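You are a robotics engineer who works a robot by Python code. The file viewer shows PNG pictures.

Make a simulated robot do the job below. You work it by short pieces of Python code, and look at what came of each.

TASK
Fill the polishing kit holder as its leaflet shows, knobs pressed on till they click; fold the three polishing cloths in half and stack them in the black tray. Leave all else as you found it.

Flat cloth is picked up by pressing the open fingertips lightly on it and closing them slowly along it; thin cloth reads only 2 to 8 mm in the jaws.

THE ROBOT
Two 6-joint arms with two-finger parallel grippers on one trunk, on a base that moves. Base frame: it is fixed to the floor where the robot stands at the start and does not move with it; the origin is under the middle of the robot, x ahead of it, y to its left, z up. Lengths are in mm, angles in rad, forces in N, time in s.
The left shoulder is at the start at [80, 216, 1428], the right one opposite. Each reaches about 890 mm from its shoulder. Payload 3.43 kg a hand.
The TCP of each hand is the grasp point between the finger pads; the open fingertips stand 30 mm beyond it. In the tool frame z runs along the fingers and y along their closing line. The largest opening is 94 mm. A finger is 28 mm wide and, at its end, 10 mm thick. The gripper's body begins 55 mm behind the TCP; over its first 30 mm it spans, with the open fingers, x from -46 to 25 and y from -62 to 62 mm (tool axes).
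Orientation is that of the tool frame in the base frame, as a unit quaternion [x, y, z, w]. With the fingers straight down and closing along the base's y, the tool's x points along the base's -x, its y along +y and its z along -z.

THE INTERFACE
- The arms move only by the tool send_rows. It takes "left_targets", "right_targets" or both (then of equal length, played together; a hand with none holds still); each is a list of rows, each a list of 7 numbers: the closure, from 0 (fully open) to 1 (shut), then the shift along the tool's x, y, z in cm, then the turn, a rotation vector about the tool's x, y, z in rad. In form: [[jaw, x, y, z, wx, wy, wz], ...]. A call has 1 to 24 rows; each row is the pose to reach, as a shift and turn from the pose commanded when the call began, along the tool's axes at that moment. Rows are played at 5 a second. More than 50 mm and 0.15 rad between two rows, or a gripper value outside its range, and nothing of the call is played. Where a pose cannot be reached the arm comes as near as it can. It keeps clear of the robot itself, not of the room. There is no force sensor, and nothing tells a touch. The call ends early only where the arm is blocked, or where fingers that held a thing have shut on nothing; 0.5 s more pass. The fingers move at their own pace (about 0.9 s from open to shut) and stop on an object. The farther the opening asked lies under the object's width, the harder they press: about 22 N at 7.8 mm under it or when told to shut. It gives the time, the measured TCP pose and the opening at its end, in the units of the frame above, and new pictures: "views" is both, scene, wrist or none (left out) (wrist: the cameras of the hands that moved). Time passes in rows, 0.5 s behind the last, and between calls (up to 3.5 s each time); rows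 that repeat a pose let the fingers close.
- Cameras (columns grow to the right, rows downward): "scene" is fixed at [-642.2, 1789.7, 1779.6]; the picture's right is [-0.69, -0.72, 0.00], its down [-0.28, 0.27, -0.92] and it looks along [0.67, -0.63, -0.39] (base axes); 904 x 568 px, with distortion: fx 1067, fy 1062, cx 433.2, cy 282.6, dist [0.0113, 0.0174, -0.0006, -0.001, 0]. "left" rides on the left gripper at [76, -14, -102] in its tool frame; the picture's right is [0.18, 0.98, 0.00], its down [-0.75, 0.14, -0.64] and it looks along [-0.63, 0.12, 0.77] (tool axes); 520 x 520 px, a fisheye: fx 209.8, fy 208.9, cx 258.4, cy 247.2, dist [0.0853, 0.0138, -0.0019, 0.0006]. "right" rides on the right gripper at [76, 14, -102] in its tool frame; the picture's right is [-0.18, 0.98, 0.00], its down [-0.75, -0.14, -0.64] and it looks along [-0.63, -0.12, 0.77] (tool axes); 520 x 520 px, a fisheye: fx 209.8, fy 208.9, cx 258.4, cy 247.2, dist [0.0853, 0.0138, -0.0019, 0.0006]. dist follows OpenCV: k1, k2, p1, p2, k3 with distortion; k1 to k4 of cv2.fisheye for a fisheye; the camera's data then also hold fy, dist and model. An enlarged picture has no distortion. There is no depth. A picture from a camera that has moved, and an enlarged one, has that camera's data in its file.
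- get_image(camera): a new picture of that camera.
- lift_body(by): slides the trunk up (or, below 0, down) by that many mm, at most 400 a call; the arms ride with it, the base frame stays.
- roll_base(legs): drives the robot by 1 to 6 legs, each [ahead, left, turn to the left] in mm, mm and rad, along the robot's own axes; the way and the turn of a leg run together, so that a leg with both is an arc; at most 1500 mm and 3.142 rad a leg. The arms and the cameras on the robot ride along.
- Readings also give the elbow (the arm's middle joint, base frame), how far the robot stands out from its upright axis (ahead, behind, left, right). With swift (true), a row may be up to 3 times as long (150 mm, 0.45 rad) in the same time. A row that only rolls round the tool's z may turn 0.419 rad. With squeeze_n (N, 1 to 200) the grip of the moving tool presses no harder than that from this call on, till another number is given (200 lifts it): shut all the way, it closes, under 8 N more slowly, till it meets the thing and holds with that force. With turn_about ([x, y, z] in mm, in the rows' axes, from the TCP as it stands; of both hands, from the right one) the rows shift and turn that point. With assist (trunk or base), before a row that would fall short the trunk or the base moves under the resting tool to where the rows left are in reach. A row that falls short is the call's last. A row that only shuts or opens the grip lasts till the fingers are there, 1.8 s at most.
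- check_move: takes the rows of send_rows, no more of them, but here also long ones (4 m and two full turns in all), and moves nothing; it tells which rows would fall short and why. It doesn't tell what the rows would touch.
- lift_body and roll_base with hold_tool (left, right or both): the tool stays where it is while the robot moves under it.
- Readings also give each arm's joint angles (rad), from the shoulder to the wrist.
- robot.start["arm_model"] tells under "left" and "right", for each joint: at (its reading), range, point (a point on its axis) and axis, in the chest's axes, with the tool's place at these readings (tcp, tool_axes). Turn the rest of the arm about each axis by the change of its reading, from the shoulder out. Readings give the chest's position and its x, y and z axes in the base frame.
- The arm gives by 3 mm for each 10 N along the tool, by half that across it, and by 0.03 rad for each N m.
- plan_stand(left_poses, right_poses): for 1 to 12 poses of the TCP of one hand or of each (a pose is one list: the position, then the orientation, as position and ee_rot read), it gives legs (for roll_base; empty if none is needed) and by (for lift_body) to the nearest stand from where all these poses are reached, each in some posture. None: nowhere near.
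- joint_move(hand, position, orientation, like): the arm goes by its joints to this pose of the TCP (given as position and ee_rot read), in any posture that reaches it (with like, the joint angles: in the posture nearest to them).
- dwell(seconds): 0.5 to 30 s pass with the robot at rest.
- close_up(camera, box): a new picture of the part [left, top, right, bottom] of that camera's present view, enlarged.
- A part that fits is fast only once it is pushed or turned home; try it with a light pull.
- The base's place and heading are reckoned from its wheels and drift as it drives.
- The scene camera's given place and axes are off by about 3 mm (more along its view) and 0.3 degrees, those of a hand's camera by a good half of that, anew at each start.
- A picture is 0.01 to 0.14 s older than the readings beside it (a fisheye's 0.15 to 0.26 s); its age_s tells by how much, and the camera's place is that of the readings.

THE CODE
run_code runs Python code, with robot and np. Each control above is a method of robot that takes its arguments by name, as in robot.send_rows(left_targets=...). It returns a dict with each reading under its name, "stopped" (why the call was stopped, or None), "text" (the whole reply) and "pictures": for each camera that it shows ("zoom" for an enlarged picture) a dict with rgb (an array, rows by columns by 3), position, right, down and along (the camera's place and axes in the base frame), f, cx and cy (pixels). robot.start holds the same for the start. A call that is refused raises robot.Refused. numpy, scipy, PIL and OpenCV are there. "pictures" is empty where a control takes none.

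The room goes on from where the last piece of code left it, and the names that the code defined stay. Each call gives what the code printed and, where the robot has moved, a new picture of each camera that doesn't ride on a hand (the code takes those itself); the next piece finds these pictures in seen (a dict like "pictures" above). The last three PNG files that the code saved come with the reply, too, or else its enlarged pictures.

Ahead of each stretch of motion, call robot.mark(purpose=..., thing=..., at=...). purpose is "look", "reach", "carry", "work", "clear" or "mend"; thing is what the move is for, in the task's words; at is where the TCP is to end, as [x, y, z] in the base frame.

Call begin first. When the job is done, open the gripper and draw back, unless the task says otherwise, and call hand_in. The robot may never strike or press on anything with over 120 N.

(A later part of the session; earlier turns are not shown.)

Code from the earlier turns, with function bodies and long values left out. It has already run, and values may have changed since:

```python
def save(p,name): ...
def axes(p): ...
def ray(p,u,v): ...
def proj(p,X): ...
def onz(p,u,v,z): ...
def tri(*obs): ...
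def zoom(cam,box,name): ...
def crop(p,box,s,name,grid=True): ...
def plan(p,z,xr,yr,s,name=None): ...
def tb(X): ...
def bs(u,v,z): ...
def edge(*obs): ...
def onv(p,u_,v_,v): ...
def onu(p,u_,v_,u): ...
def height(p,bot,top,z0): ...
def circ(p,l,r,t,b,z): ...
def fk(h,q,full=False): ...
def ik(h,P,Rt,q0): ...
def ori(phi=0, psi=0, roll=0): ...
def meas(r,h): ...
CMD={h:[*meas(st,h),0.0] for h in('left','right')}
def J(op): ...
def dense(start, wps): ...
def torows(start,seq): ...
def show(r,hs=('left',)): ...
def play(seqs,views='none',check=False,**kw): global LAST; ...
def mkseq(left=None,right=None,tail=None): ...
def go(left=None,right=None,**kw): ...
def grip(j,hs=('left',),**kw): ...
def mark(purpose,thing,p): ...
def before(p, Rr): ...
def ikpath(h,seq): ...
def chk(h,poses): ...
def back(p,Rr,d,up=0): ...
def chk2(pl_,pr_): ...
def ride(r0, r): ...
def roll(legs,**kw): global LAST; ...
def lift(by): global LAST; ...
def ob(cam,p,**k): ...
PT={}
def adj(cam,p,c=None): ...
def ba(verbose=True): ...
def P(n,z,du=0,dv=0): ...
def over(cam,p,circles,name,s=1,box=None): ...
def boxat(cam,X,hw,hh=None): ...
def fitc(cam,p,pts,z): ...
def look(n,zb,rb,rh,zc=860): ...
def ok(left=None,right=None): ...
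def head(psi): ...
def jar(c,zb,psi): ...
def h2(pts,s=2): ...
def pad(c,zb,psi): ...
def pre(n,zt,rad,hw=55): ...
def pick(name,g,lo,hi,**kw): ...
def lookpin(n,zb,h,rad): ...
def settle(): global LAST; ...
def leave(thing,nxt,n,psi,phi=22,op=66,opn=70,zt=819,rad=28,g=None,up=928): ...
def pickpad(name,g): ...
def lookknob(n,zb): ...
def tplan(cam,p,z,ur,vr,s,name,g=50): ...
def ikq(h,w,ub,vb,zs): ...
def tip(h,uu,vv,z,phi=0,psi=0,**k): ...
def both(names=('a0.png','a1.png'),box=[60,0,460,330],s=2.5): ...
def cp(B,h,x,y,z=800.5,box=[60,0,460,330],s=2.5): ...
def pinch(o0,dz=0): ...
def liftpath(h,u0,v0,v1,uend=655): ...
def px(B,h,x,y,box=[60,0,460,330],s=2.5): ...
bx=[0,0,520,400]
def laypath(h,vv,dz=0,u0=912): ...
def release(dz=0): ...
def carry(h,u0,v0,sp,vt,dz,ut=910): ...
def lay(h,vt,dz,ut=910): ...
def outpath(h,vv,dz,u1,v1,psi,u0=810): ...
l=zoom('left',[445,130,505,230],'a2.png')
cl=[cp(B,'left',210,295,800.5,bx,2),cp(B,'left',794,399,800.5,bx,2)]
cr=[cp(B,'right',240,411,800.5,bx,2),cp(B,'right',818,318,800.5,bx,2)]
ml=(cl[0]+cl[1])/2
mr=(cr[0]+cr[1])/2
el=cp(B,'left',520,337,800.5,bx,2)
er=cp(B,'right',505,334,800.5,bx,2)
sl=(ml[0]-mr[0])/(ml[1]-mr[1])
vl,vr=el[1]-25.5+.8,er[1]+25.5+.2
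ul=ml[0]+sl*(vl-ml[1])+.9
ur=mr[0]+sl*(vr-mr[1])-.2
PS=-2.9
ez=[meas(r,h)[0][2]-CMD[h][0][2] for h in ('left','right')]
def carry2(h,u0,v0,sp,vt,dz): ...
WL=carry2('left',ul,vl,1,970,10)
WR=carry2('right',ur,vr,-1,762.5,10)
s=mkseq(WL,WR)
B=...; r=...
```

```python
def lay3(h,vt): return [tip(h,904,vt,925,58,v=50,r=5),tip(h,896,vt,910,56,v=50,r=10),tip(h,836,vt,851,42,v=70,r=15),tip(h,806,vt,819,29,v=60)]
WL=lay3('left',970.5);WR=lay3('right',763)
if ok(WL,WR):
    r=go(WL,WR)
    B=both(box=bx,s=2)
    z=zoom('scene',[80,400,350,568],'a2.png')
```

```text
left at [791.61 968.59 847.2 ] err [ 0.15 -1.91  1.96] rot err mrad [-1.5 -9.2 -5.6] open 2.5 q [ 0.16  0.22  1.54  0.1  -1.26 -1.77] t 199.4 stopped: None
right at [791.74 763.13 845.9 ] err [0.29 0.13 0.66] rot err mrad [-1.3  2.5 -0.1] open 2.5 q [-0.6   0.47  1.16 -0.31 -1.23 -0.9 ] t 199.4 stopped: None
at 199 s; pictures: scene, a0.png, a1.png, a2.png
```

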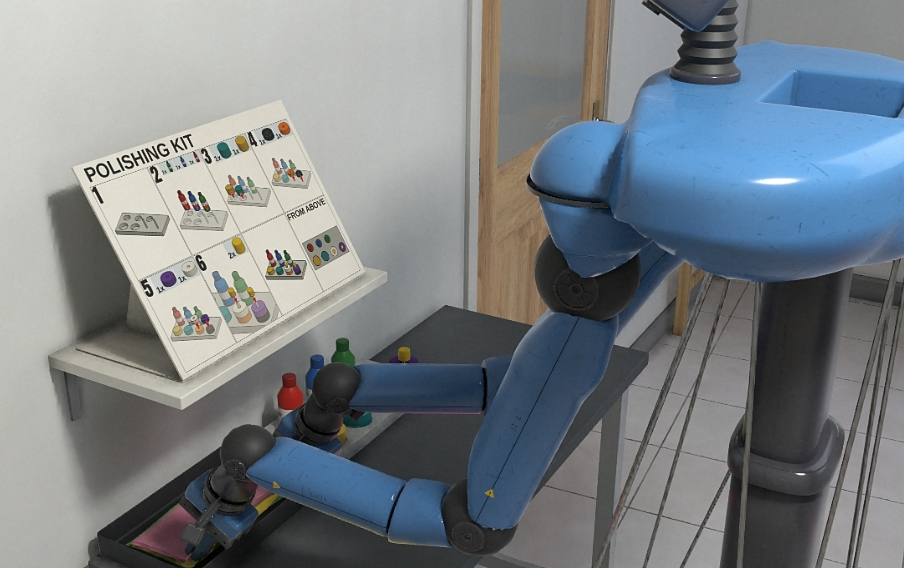

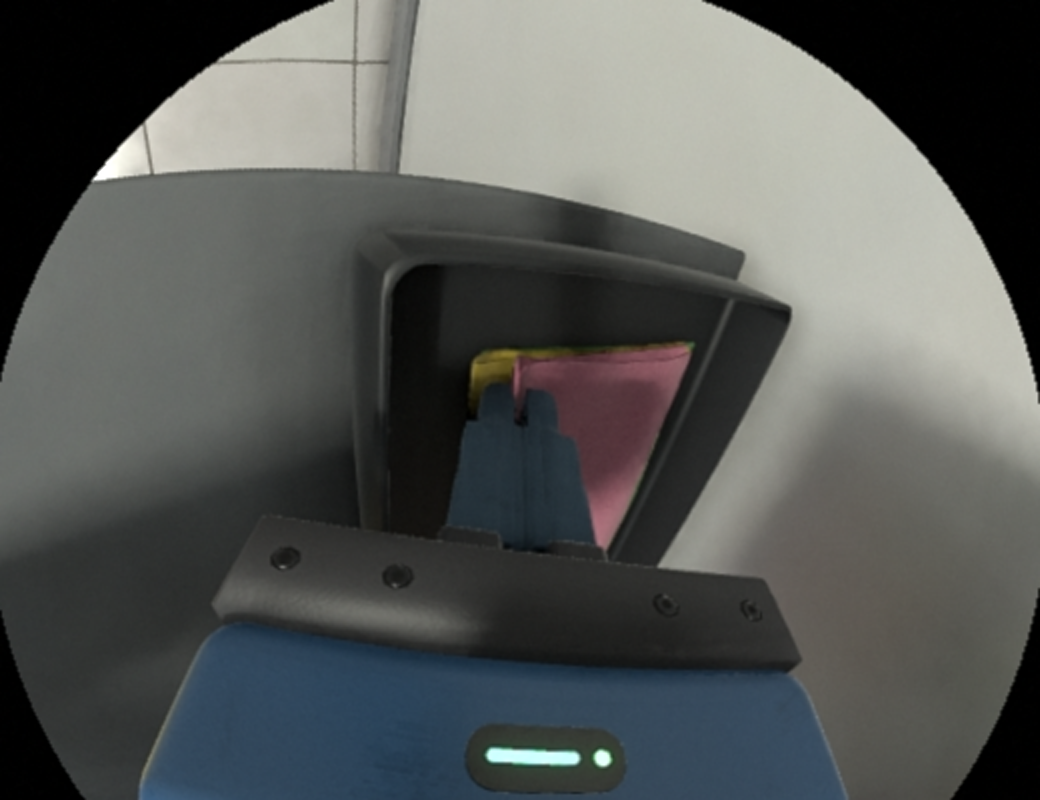

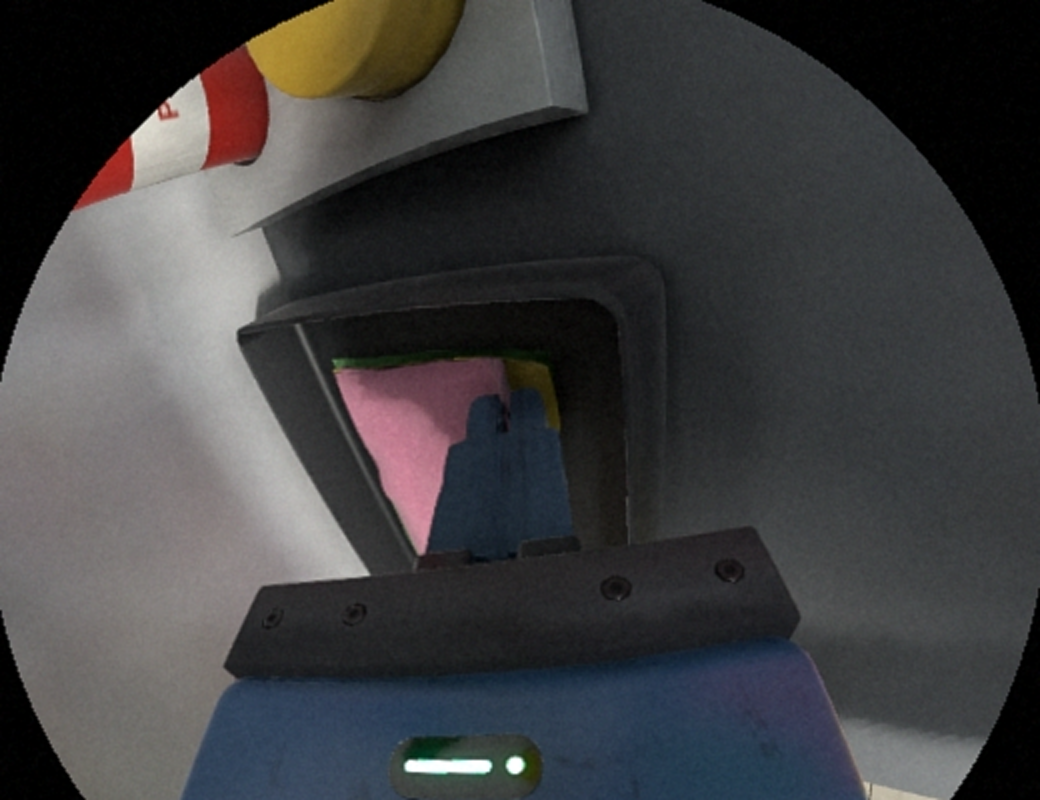

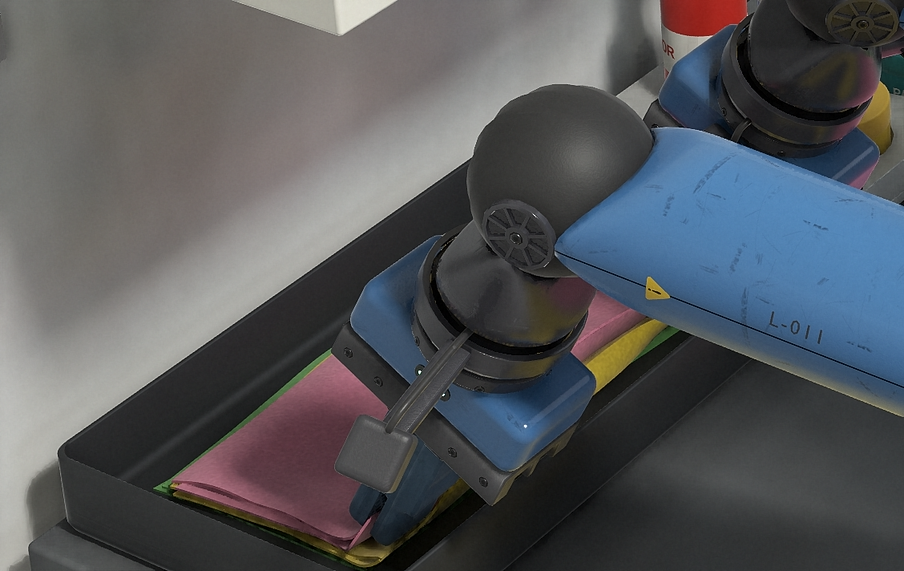

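```python
WL=[tip('left',798,970.5,828,29,v=40,r=5,j=J(18)),tip('left',792,970.5,852,29,v=90,r=12),tip('left',800,945,872,29,v=100)]
WR=[tip('right',798,763,828,29,v=40,r=5,j=J(18)),tip('right',792,763,852,29,v=90,r=12),tip('right',800,793,872,29,v=100)]
if ok(WL,WR):
    mark('clear','pink cloth',WL[-1]['p'])
    release()
    r=go(WL,WR);settle()
    B=both(box=bx,s=2)
    z=zoom('scene',[110,440,320,568],'a2.png')
```

```text
left at [791.82 968.95 848.1 ] err [ 0.36 -1.55  1.36] rot err mrad [-2.3 -7.4 -7.4] open 17.4 q [ 0.16  0.22  1.54  0.1  -1.26 -1.77] t 200.4 stopped: None
right at [792.25 763.08 847.1 ] err [0.79 0.08 0.36] rot err mrad [-1.3  2.5 -0.1] open 17.4 q [-0.6   0.47  1.17 -0.3  -1.24 -0.9 ] t 200.4 stopped: None
left at [785.24 943.57 899.7 ] err [-0.21 -1.43  1.46] rot err mrad [-1.5 -9.2 -5.6] open 17.4 q [ 0.1   0.21  1.72  0.07 -1.42 -1.7 ] t 202.0 stopped: None
right at [785.61 793.15 898.9 ] err [0.15 0.15 0.66] rot err mrad [-2.4  4.1 -0.4] open 17.4 q [-0.66  0.52  1.25 -0.32 -1.38 -0.89] t 202.0 stopped: None
at 203 s; pictures: scene, a0.png, a1.png, a2.png
```

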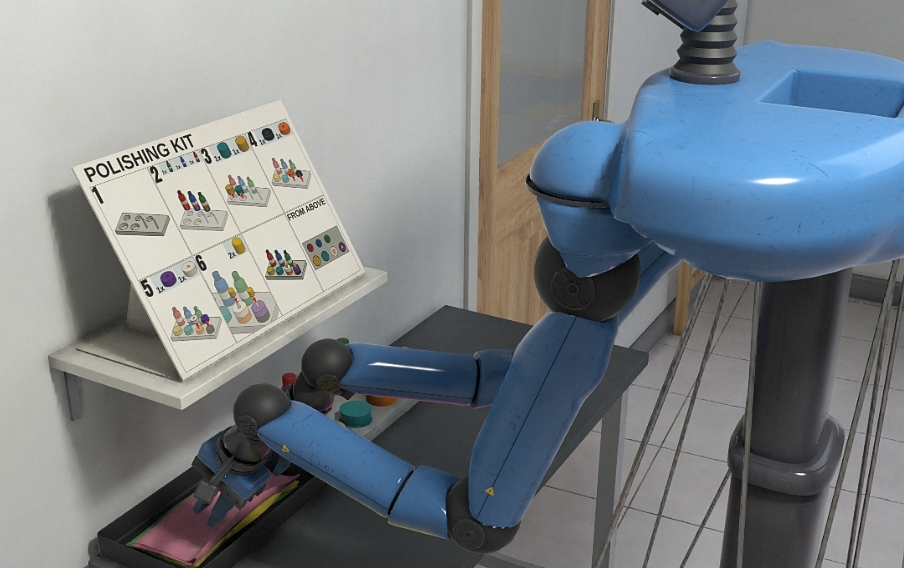

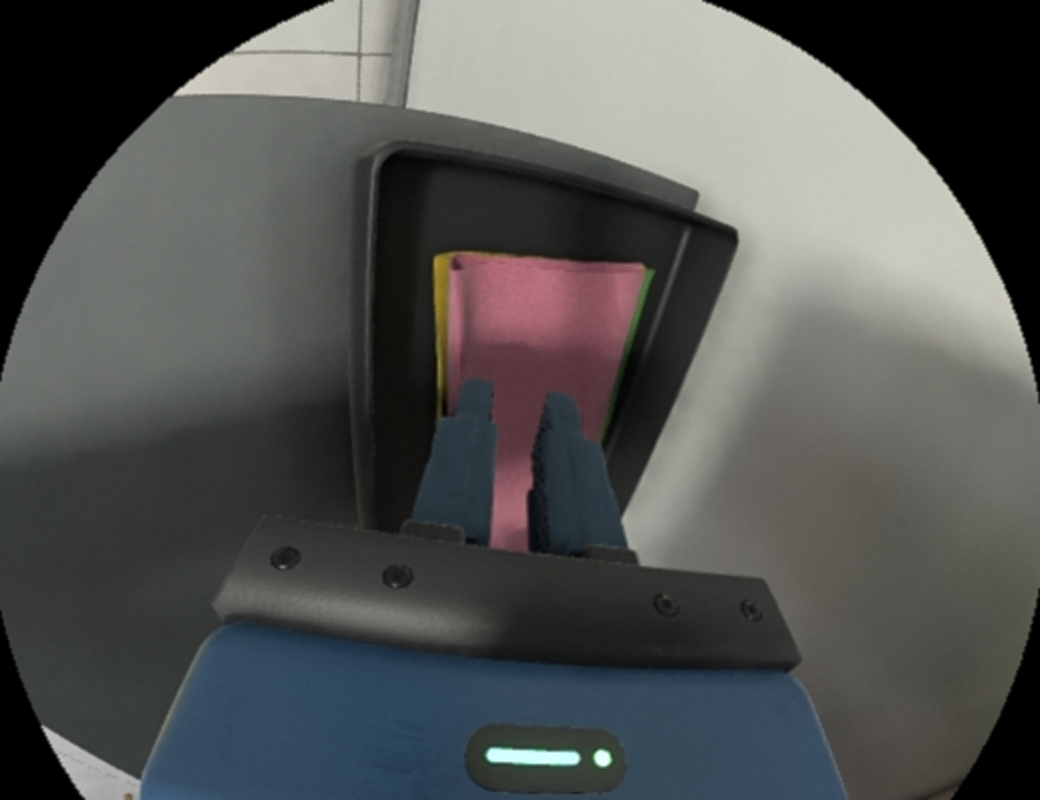

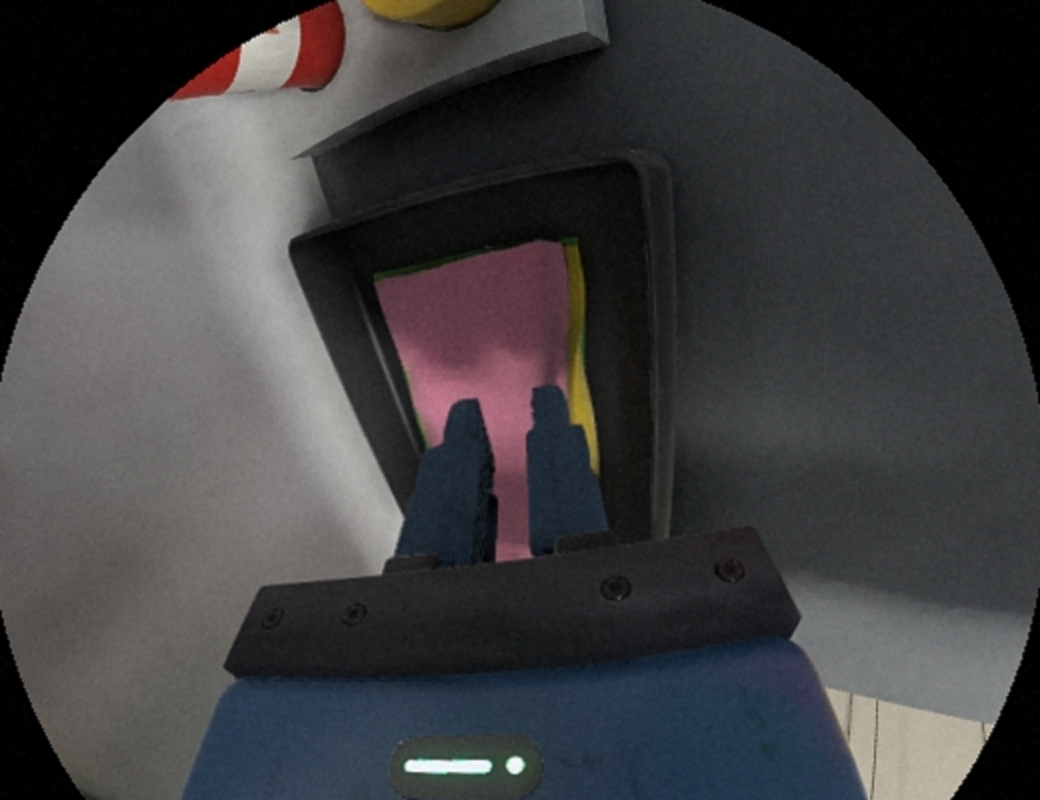

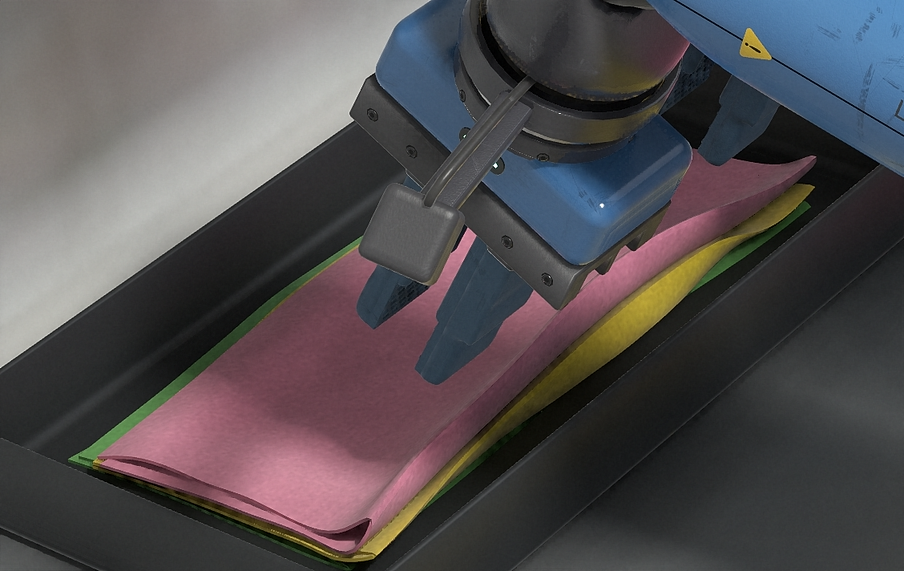

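```python
l=zoom('left',[200,110,290,230],'a0.png');rr=zoom('right',[240,105,330,245],'a1.png')
az=adj('s',z)
X,res=tri(px(B,'left',456,262,bx,2),(az,369,519));print(tb(X),res)
X,res=tri(px(B,'right',563,243,bx,2),(az,816,157));print(tb(X),res)
def curve(camA,ptsA,camB,ptsB):
    # match points of one outline to another along epipolar lines
    PB=np.array(ptsB,float);t=np.linspace(0,len(PB)-1,400);PB=np.c_[np.interp(t,range(len(PB)),PB[:,0]),np.interp(t,range(len(PB)),PB[:,1])]
    for a in ptsA:
        best=min(((tri((camA,*a),(camB,*b))) for b in PB[::3]),key=lambda x:sum(x[1]));print(tb(best[0]),best[1])
for q in [(420,450),(480,385),(545,322),(640,250),(700,213),(760,190)]:
    print(q,[onu(az,*q,u_).round() for u_ in (800,810,820)])
```

```text
[788.83 991.72 831.59] [0.6, 0.6]
[794.64 739.15 825.66] [0.9, 0.9]
(420, 450) [array([800., 955., 831.]), array([810., 944., 821.]), array([820., 934., 810.])]
(480, 385) [array([800., 923., 838.]), array([810., 913., 827.]), array([820., 902., 817.])]
(545, 322) [array([800., 889., 842.]), array([810., 878., 832.]), array([820., 867., 821.])]
(640, 250) [array([800., 837., 841.]), array([810., 825., 830.]), array([820., 813., 820.])]
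(700, 213) [array([800., 802., 836.]), array([810., 790., 826.]), array([820., 778., 816.])]
(760, 190) [array([800., 768., 826.]), array([810., 755., 816.]), array([820., 743., 805.])]
at 203 s; pictures: a0.png, a1.png
```

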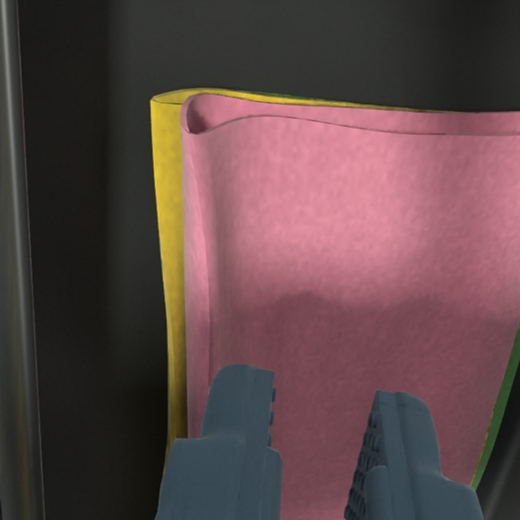

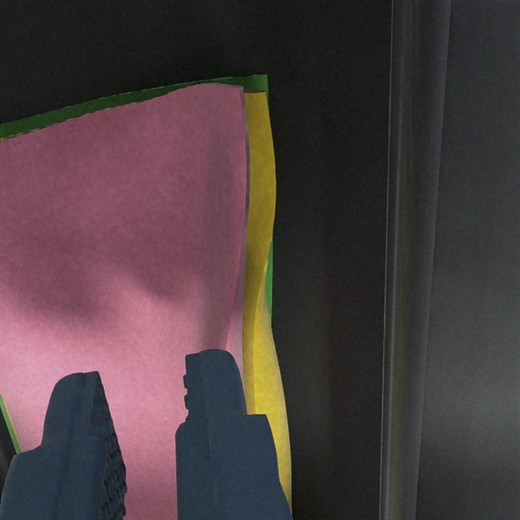

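```python
def pat(h,vv,zl): return [tip(h,817,vv,853,33,v=40,r=6,j=1),tip(h,803,vv,830,27,v=45,r=6),tip(h,799,vv,zl,22,v=25)]
WL=pat('left',936,813);WR=pat('right',801,814)
s=mkseq(WL,WR)
for h in s:
    s[h]=[(p,Rr,1.) for p,Rr,j in s[h]]
    o=ikpath(h,s[h]);print(h,len(o),min(x[2] for x in o),min(np.hypot(max(0,728-x[4][0]),max(0,1112-x[4][2])) for x in o))
if ok(WL,WR):
    mark('work','stack of cloths',WL[-1]['p'])
    r=play(s)
    B=both(box=bx,s=2)
    z=zoom('scene',[110,440,320,568],'a2.png')
```

```text
left 13 0.6278728325554301 58.9684914181561
right 13 0.6749126934033152 59.024923872782615
left at [787.74 934.3  842.4 ] err [-0.02 -1.7   1.58] rot err mrad [-5.1 -3.4 -7.3] open 0.0 q [ 0.08  0.26  1.5   0.05 -1.38 -1.68] t 205.5 stopped: None
right at [788.05 801.5  842.1 ] err [0.28 0.5  0.28] rot err mrad [-3.1 -0.9 -1.2] open 0.0 q [-0.64  0.61  0.95 -0.25 -1.27 -0.87] t 205.5 stopped: None
at 206 s; pictures: scene, a0.png, a1.png, a2.png
```

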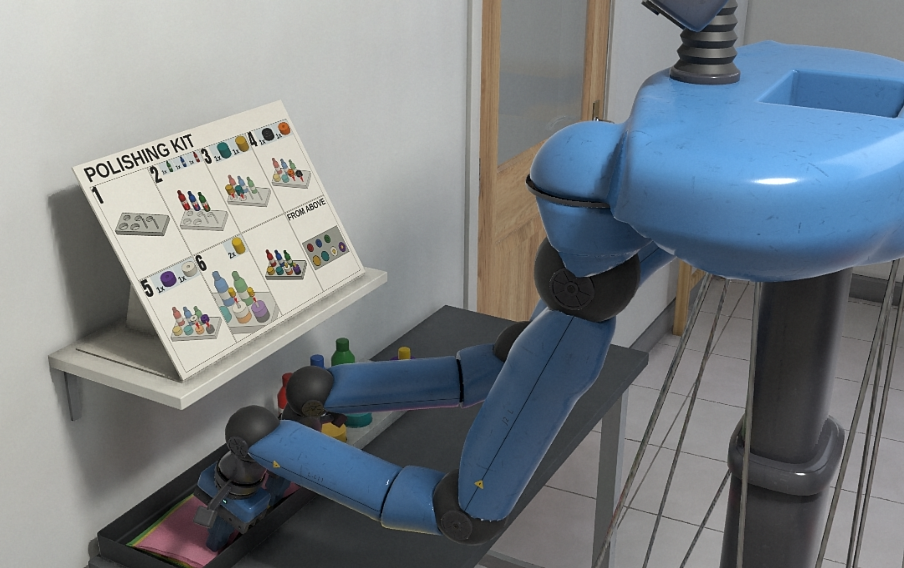

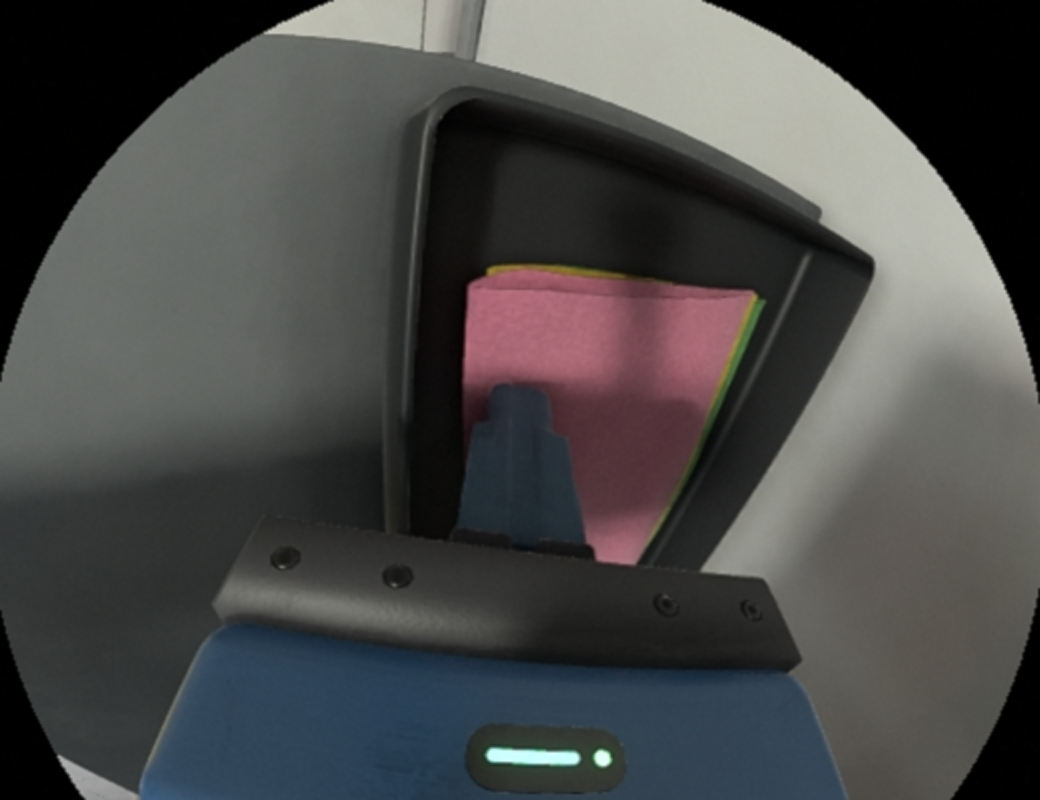

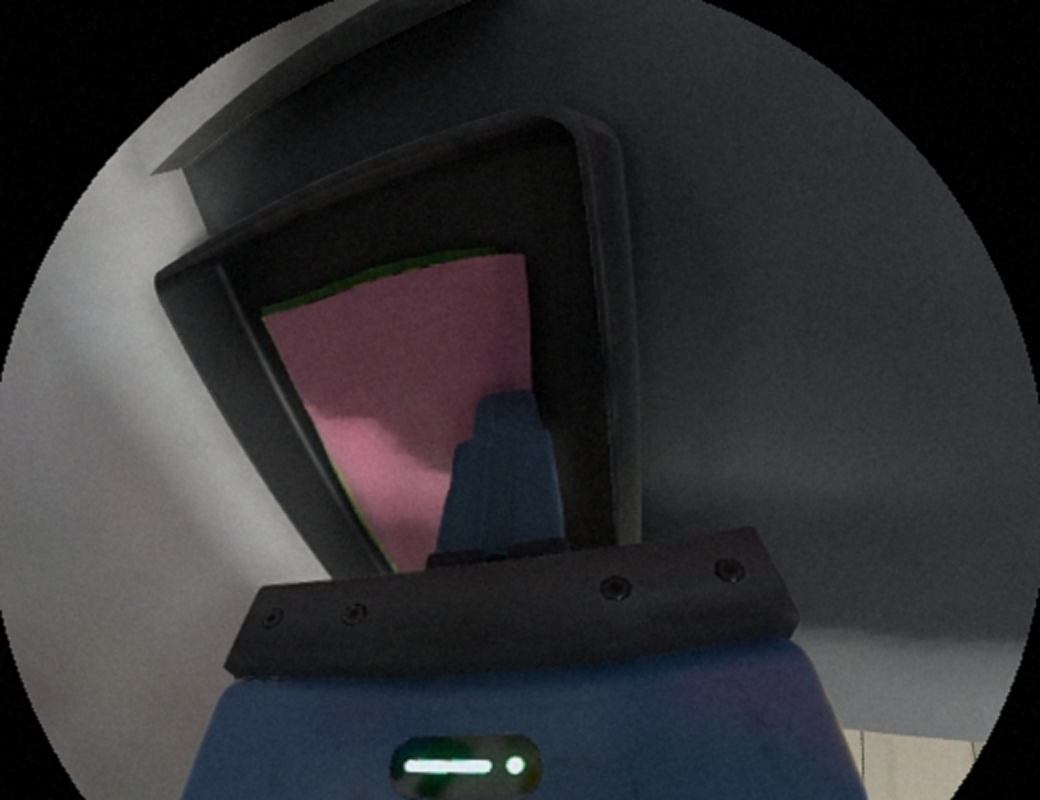

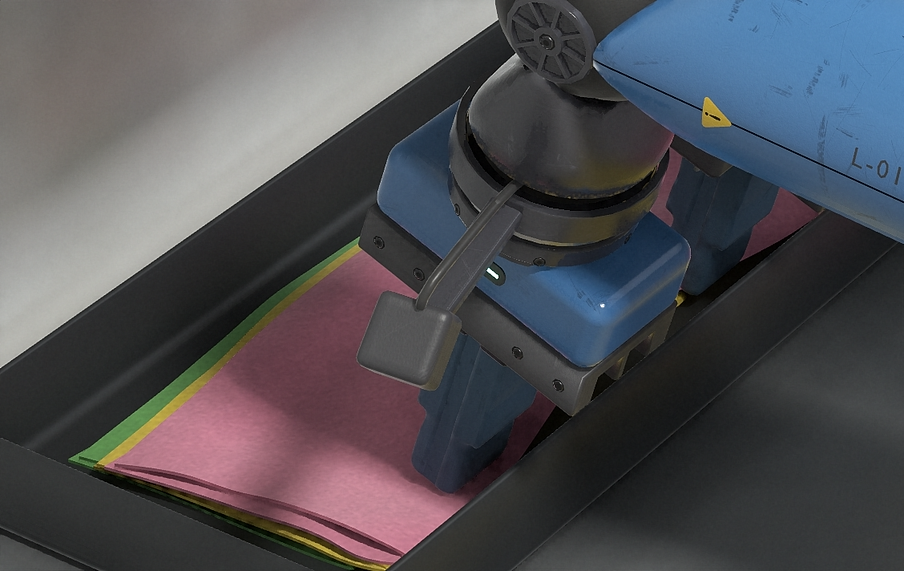

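```python
def away(h,vv,v1,zl): return [tip(h,799,vv,zl+14,24,v=50,r=5),tip(h,785,vv,872,28,v=120,r=20),tip(h,605,v1,905,28,v=200,j=0)]
WL=away('left',936,940,813);WR=away('right',801,700,814)
s=mkseq(WL,WR)
for h in s:
    o=ikpath(h,s[h]);print(h,len(o),min(x[2] for x in o),min(np.hypot(max(0,728-x[4][0]),max(0,1112-x[4][2])) for x in o))
if ok(WL,WR):
    mark('clear','stack of cloths',WL[-1]['p'])
    r=go(WL,WR);show(robot.dwell(seconds=1.5),('left','right'))
    z=zoom('scene',[90,420,340,568],'a0.png')
    z3=zoom('scene',[250,325,450,470],'a1.png')
    B=both(('a3.png','a2.png'),box=bx,s=2)
    crop(B['right'],bx,2,'a2.png');save(z,'a0.png');save(z3,'a1.png')
```

```text
left 9 0.21547233176297986 63.05758852974366
right 9 0.2651175693960628 64.70048510456125
left at [590.65 939.64 932.1 ] err [-0.27 -0.36  0.61] rot err mrad [-1.8 -6.2 -4.8] open 94.1 q [ 0.19 -0.27  2.35  0.11 -1.6  -1.76] t 207.8 stopped: None
right at [591.28 699.86 932.1 ] err [ 0.37 -0.14  0.61] rot err mrad [-2.2  0.1  0.5] open 93.9 q [-0.81 -0.01  2.11 -0.36 -1.75 -0.87] t 207.8 stopped: None
left at [590.93 939.56 932.  ] err [ 0.02 -0.44  0.51] rot err mrad [-1.8 -6.2 -4.8] open 94.1 q [ 0.19 -0.27  2.35  0.1  -1.6  -1.76] t 209.3 stopped: None
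right at [591.46 700.12 932.1 ] err [0.55 0.12 0.61] rot err mrad [-1.8  2.8  0.6] open 93.9 q [-0.81 -0.01  2.11 -0.36 -1.75 -0.87] t 209.3 stopped: None
at 209 s; pictures: scene, a2.png, a0.png, a1.png
```

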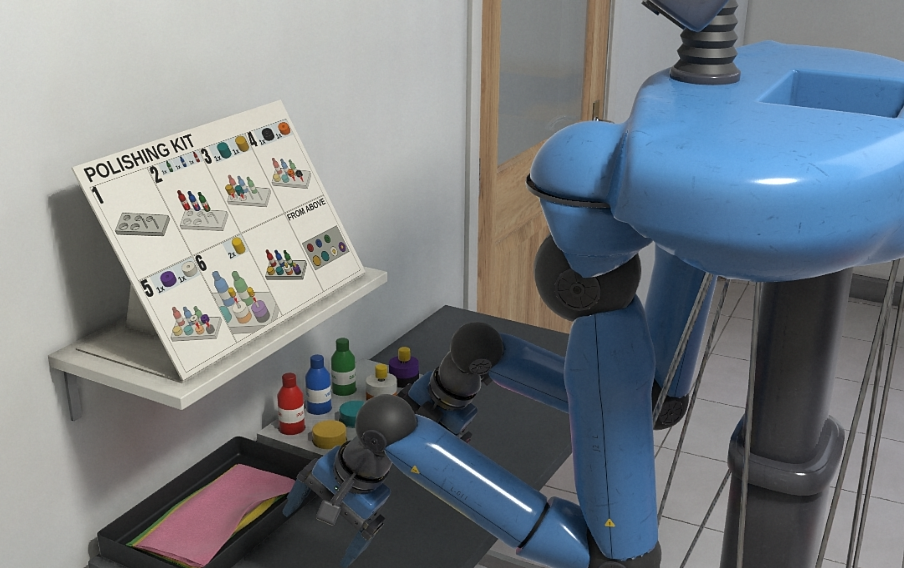

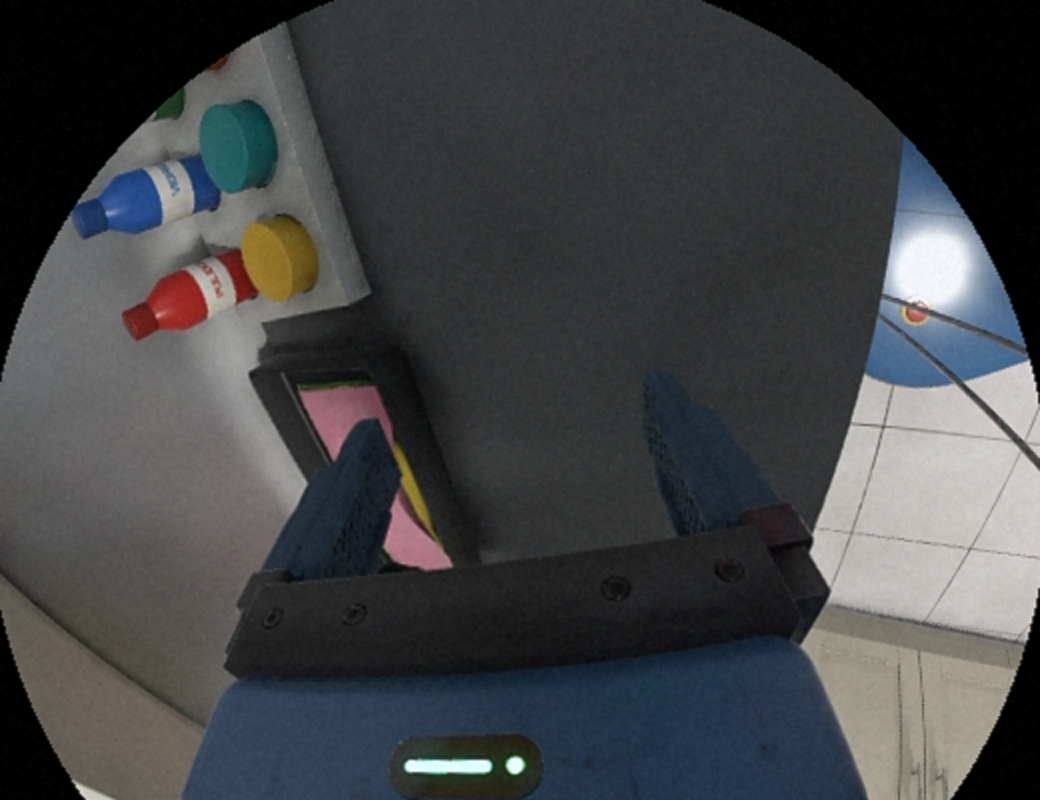

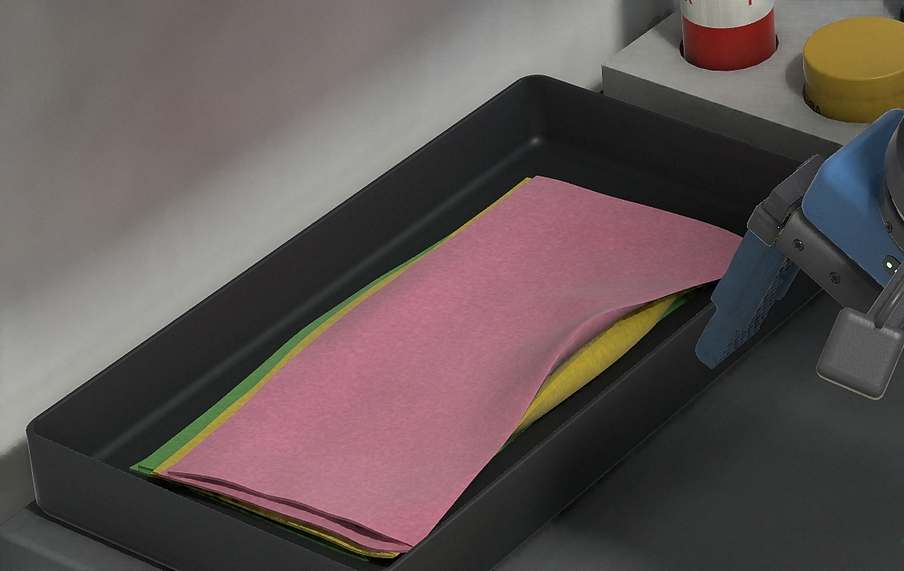

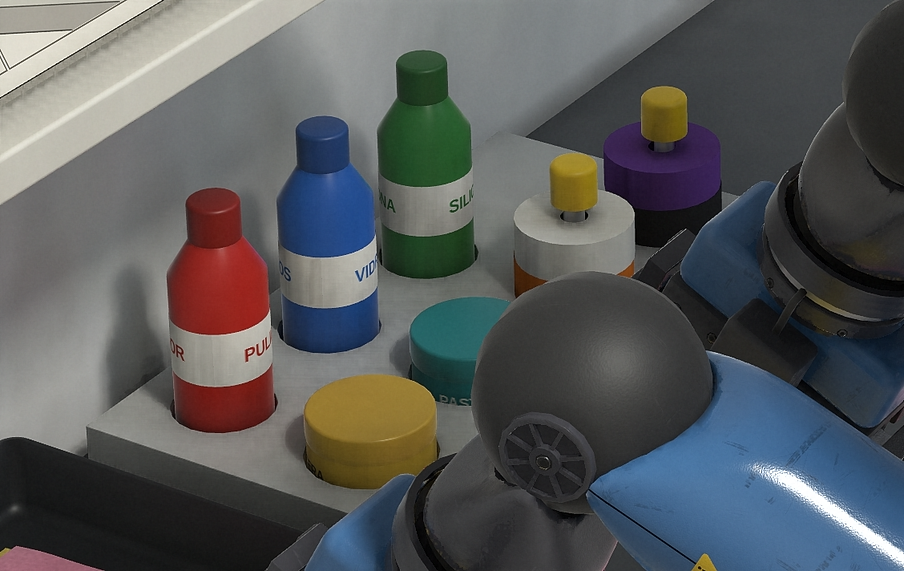

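```python
az=adj('s',z)
for q in [(530,410),(555,355),(590,317),(640,303),(690,290)]:
    print(q,[onu(az,*q,u_).round() for u_ in (790,800,810)])
vb_=868
WL=[tip('left',760,vb_+10,885,34,v=200,r=40,j=1),tip('left',822,vb_,860,35,v=120,r=8),tip('left',806,vb_,832,27,v=45,r=6),tip('left',801,vb_,813,22,v=25)]
s=mkseq(WL);o=ikpath('left',s['left']);print(len(o),min(x[2] for x in o),min(np.hypot(max(0,728-x[4][0]),max(0,1112-x[4][2])) for x in o))
print(ok(WL))
```

```text
(530, 410) [array([790., 902., 826.]), array([800., 891., 815.]), array([810., 880., 805.])]
(555, 355) [array([790., 885., 842.]), array([800., 874., 832.]), array([810., 862., 821.])]
(590, 317) [array([790., 862., 847.]), array([800., 850., 836.]), array([810., 839., 826.])]
(640, 303) [array([790., 829., 834.]), array([800., 818., 824.]), array([810., 806., 814.])]
(690, 290) [array([790., 796., 821.]), array([800., 784., 811.]), array([810., 772., 800.])]
18 0.2588544089039204 72.53895970264897
True
at 209 s; pictures: scene
```

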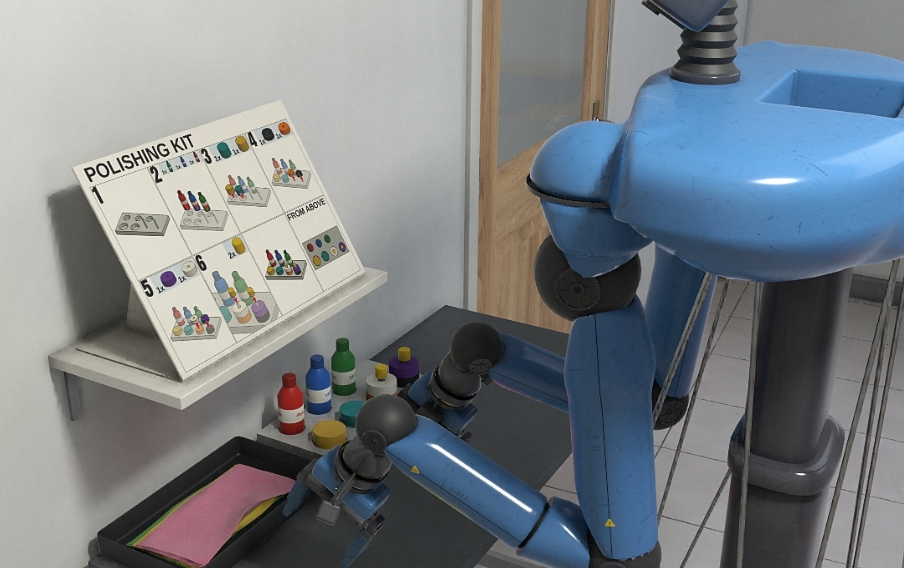

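```python
vb_=859
WL=[tip('left',765,vb_+8,888,34,v=200,r=35,j=1),tip('left',823,vb_,862,35,v=120,r=8),tip('left',806,vb_,832,27,v=45,r=6),tip('left',800,vb_,813,22,v=25)]
if ok(WL):
    mark('work','stack of cloths',WL[-1]['p'])
    r=go(WL)
    l=robot.get_image(camera='left')['pictures']['left'];crop(l,bx,2,'a2.png')
    WL=[tip('left',800,vb_,827,24,v=50,r=5),tip('left',785,vb_,872,28,v=120,r=20),tip('left',600,900,905,28,v=200,j=0)]
    if ok(WL):
        mark('clear','stack of cloths',WL[-1]['p'])
        r=go(WL);show(robot.dwell(seconds=1.5))
        z=zoom('scene',[90,420,340,568],'a0.png')
        S=robot.get_image(camera='scene')['pictures']['scene']
        tplan('s',S,812,[740,960],[690,1050],2.5,'a1.png');
```

```text
left at [788.7  856.93 842.7 ] err [-0.06 -2.07  1.88] rot err mrad [-3.1 -0.9 -1.2] open 0.0 q [-0.1   0.26  1.51 -0.02 -1.38 -1.5 ] t 213.1 stopped: None
left at [585.19 898.84 933.1 ] err [-0.72 -1.16  1.61] rot err mrad [ 3.8 -3.9 -2.1] open 94.1 q [ 0.01 -0.3   2.38  0.02 -1.59 -1.61] t 215.3 stopped: None
left at [586.02 898.8  932.7 ] err [ 0.1  -1.2   1.21] rot err mrad [ 2.6 -2.3 -2.4] open 94.1 q [ 0.01 -0.29  2.38  0.02 -1.59 -1.61] t 216.8 stopped: None
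at 217 s; pictures: scene, a2.png, a0.png, a1.png
```

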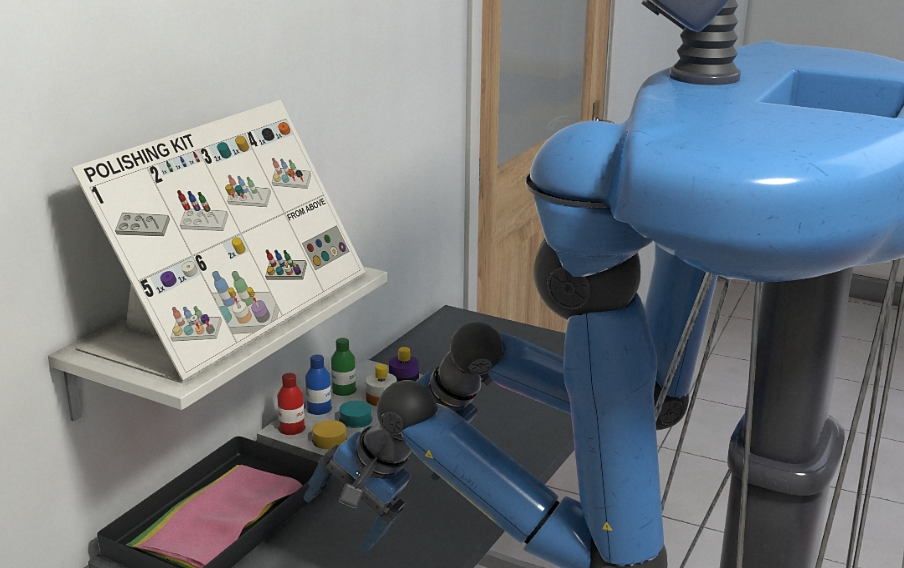

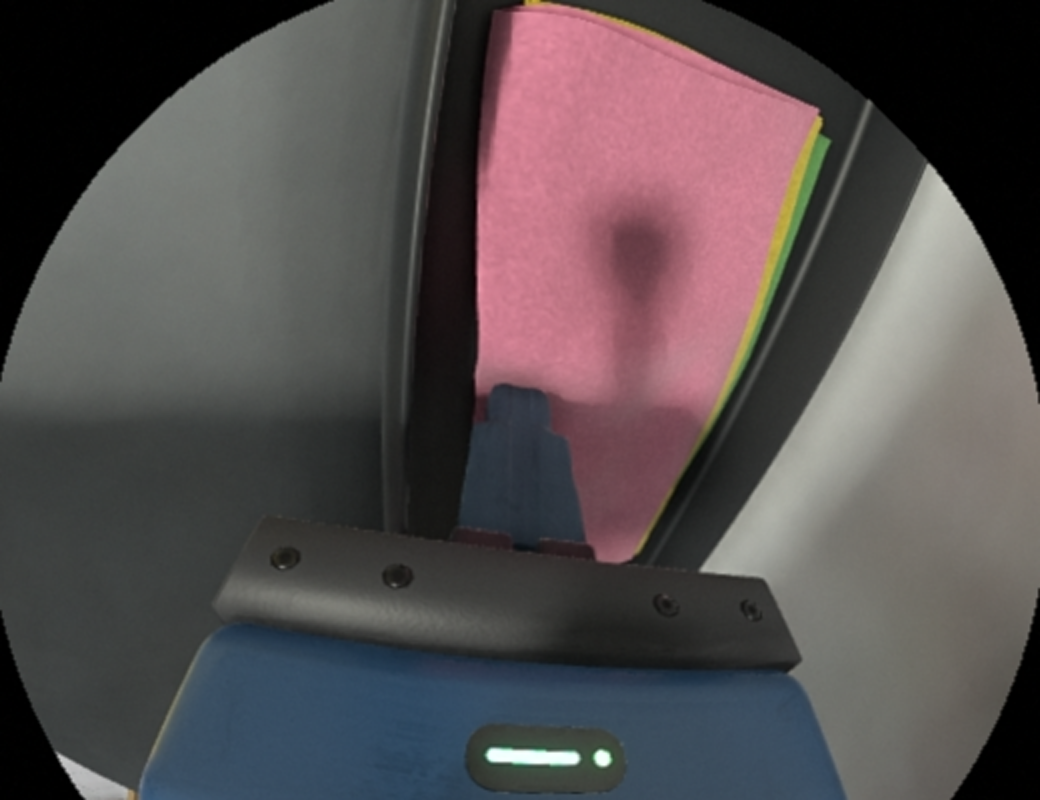

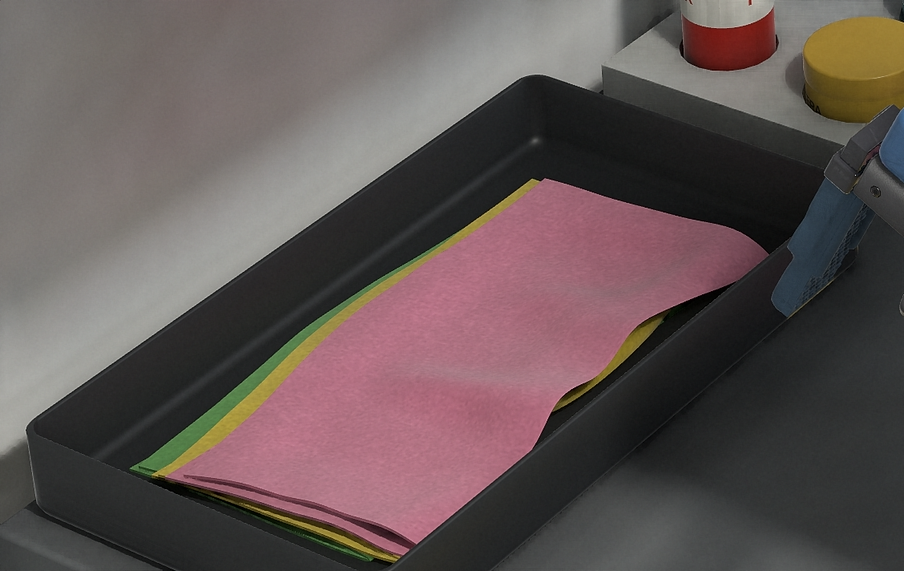

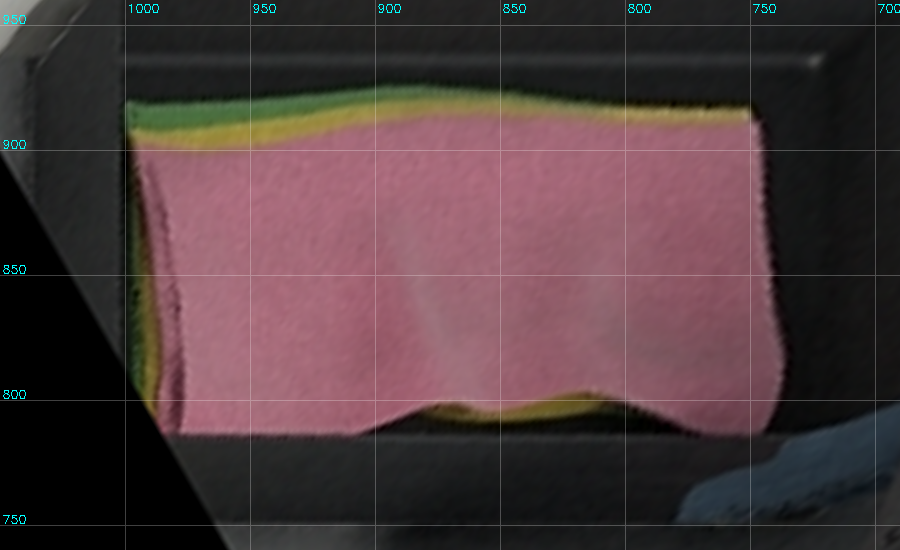

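```python
az=adj('s',z)
for q in [(560,400),(600,372),(635,330),(700,297)]:
    print(q,[onu(az,*q,u_).round() for u_ in (785,792,800)])
l=zoom('left',[290,110,400,260],'a0.png')
z3=zoom('scene',[250,325,450,470],'a1.png')
over('s',z3,[(PT['hFL'],1),(PT['hBL'],1),(PT['hBR'],1),(P('pin1',888.8),11),(P('pin2',888.8),11),(P('hred',924),11.7),(P('hblue',924),11.7),(P('hgreen',924),11.7),(P('hyel',844),28),(P('hteal',844),28)],'a1.png')
```

```text
(560, 400) [array([785., 890., 825.]), array([792., 882., 817.]), array([800., 873., 809.])]
(600, 372) [array([785., 864., 822.]), array([792., 856., 815.]), array([800., 846., 806.])]
(635, 330) [array([785., 840., 829.]), array([792., 831., 821.]), array([800., 822., 813.])]
(700, 297) [array([785., 796., 819.]), array([792., 787., 812.]), array([800., 777., 803.])]
at 217 s; pictures: a0.png, a1.png
```

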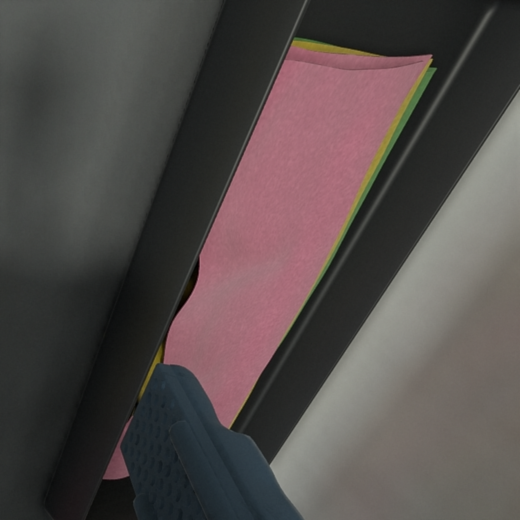

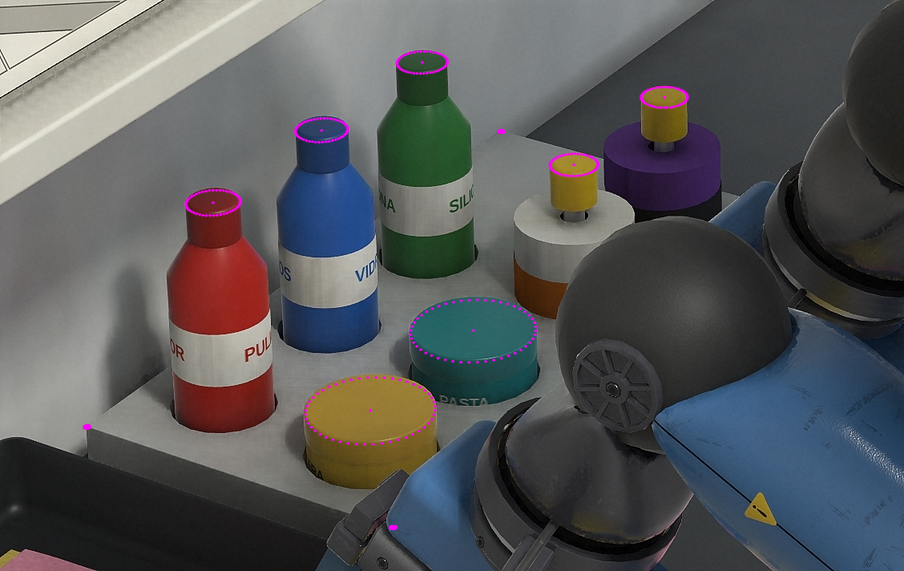

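Request:
hand_in()

```text
Handed in.
```

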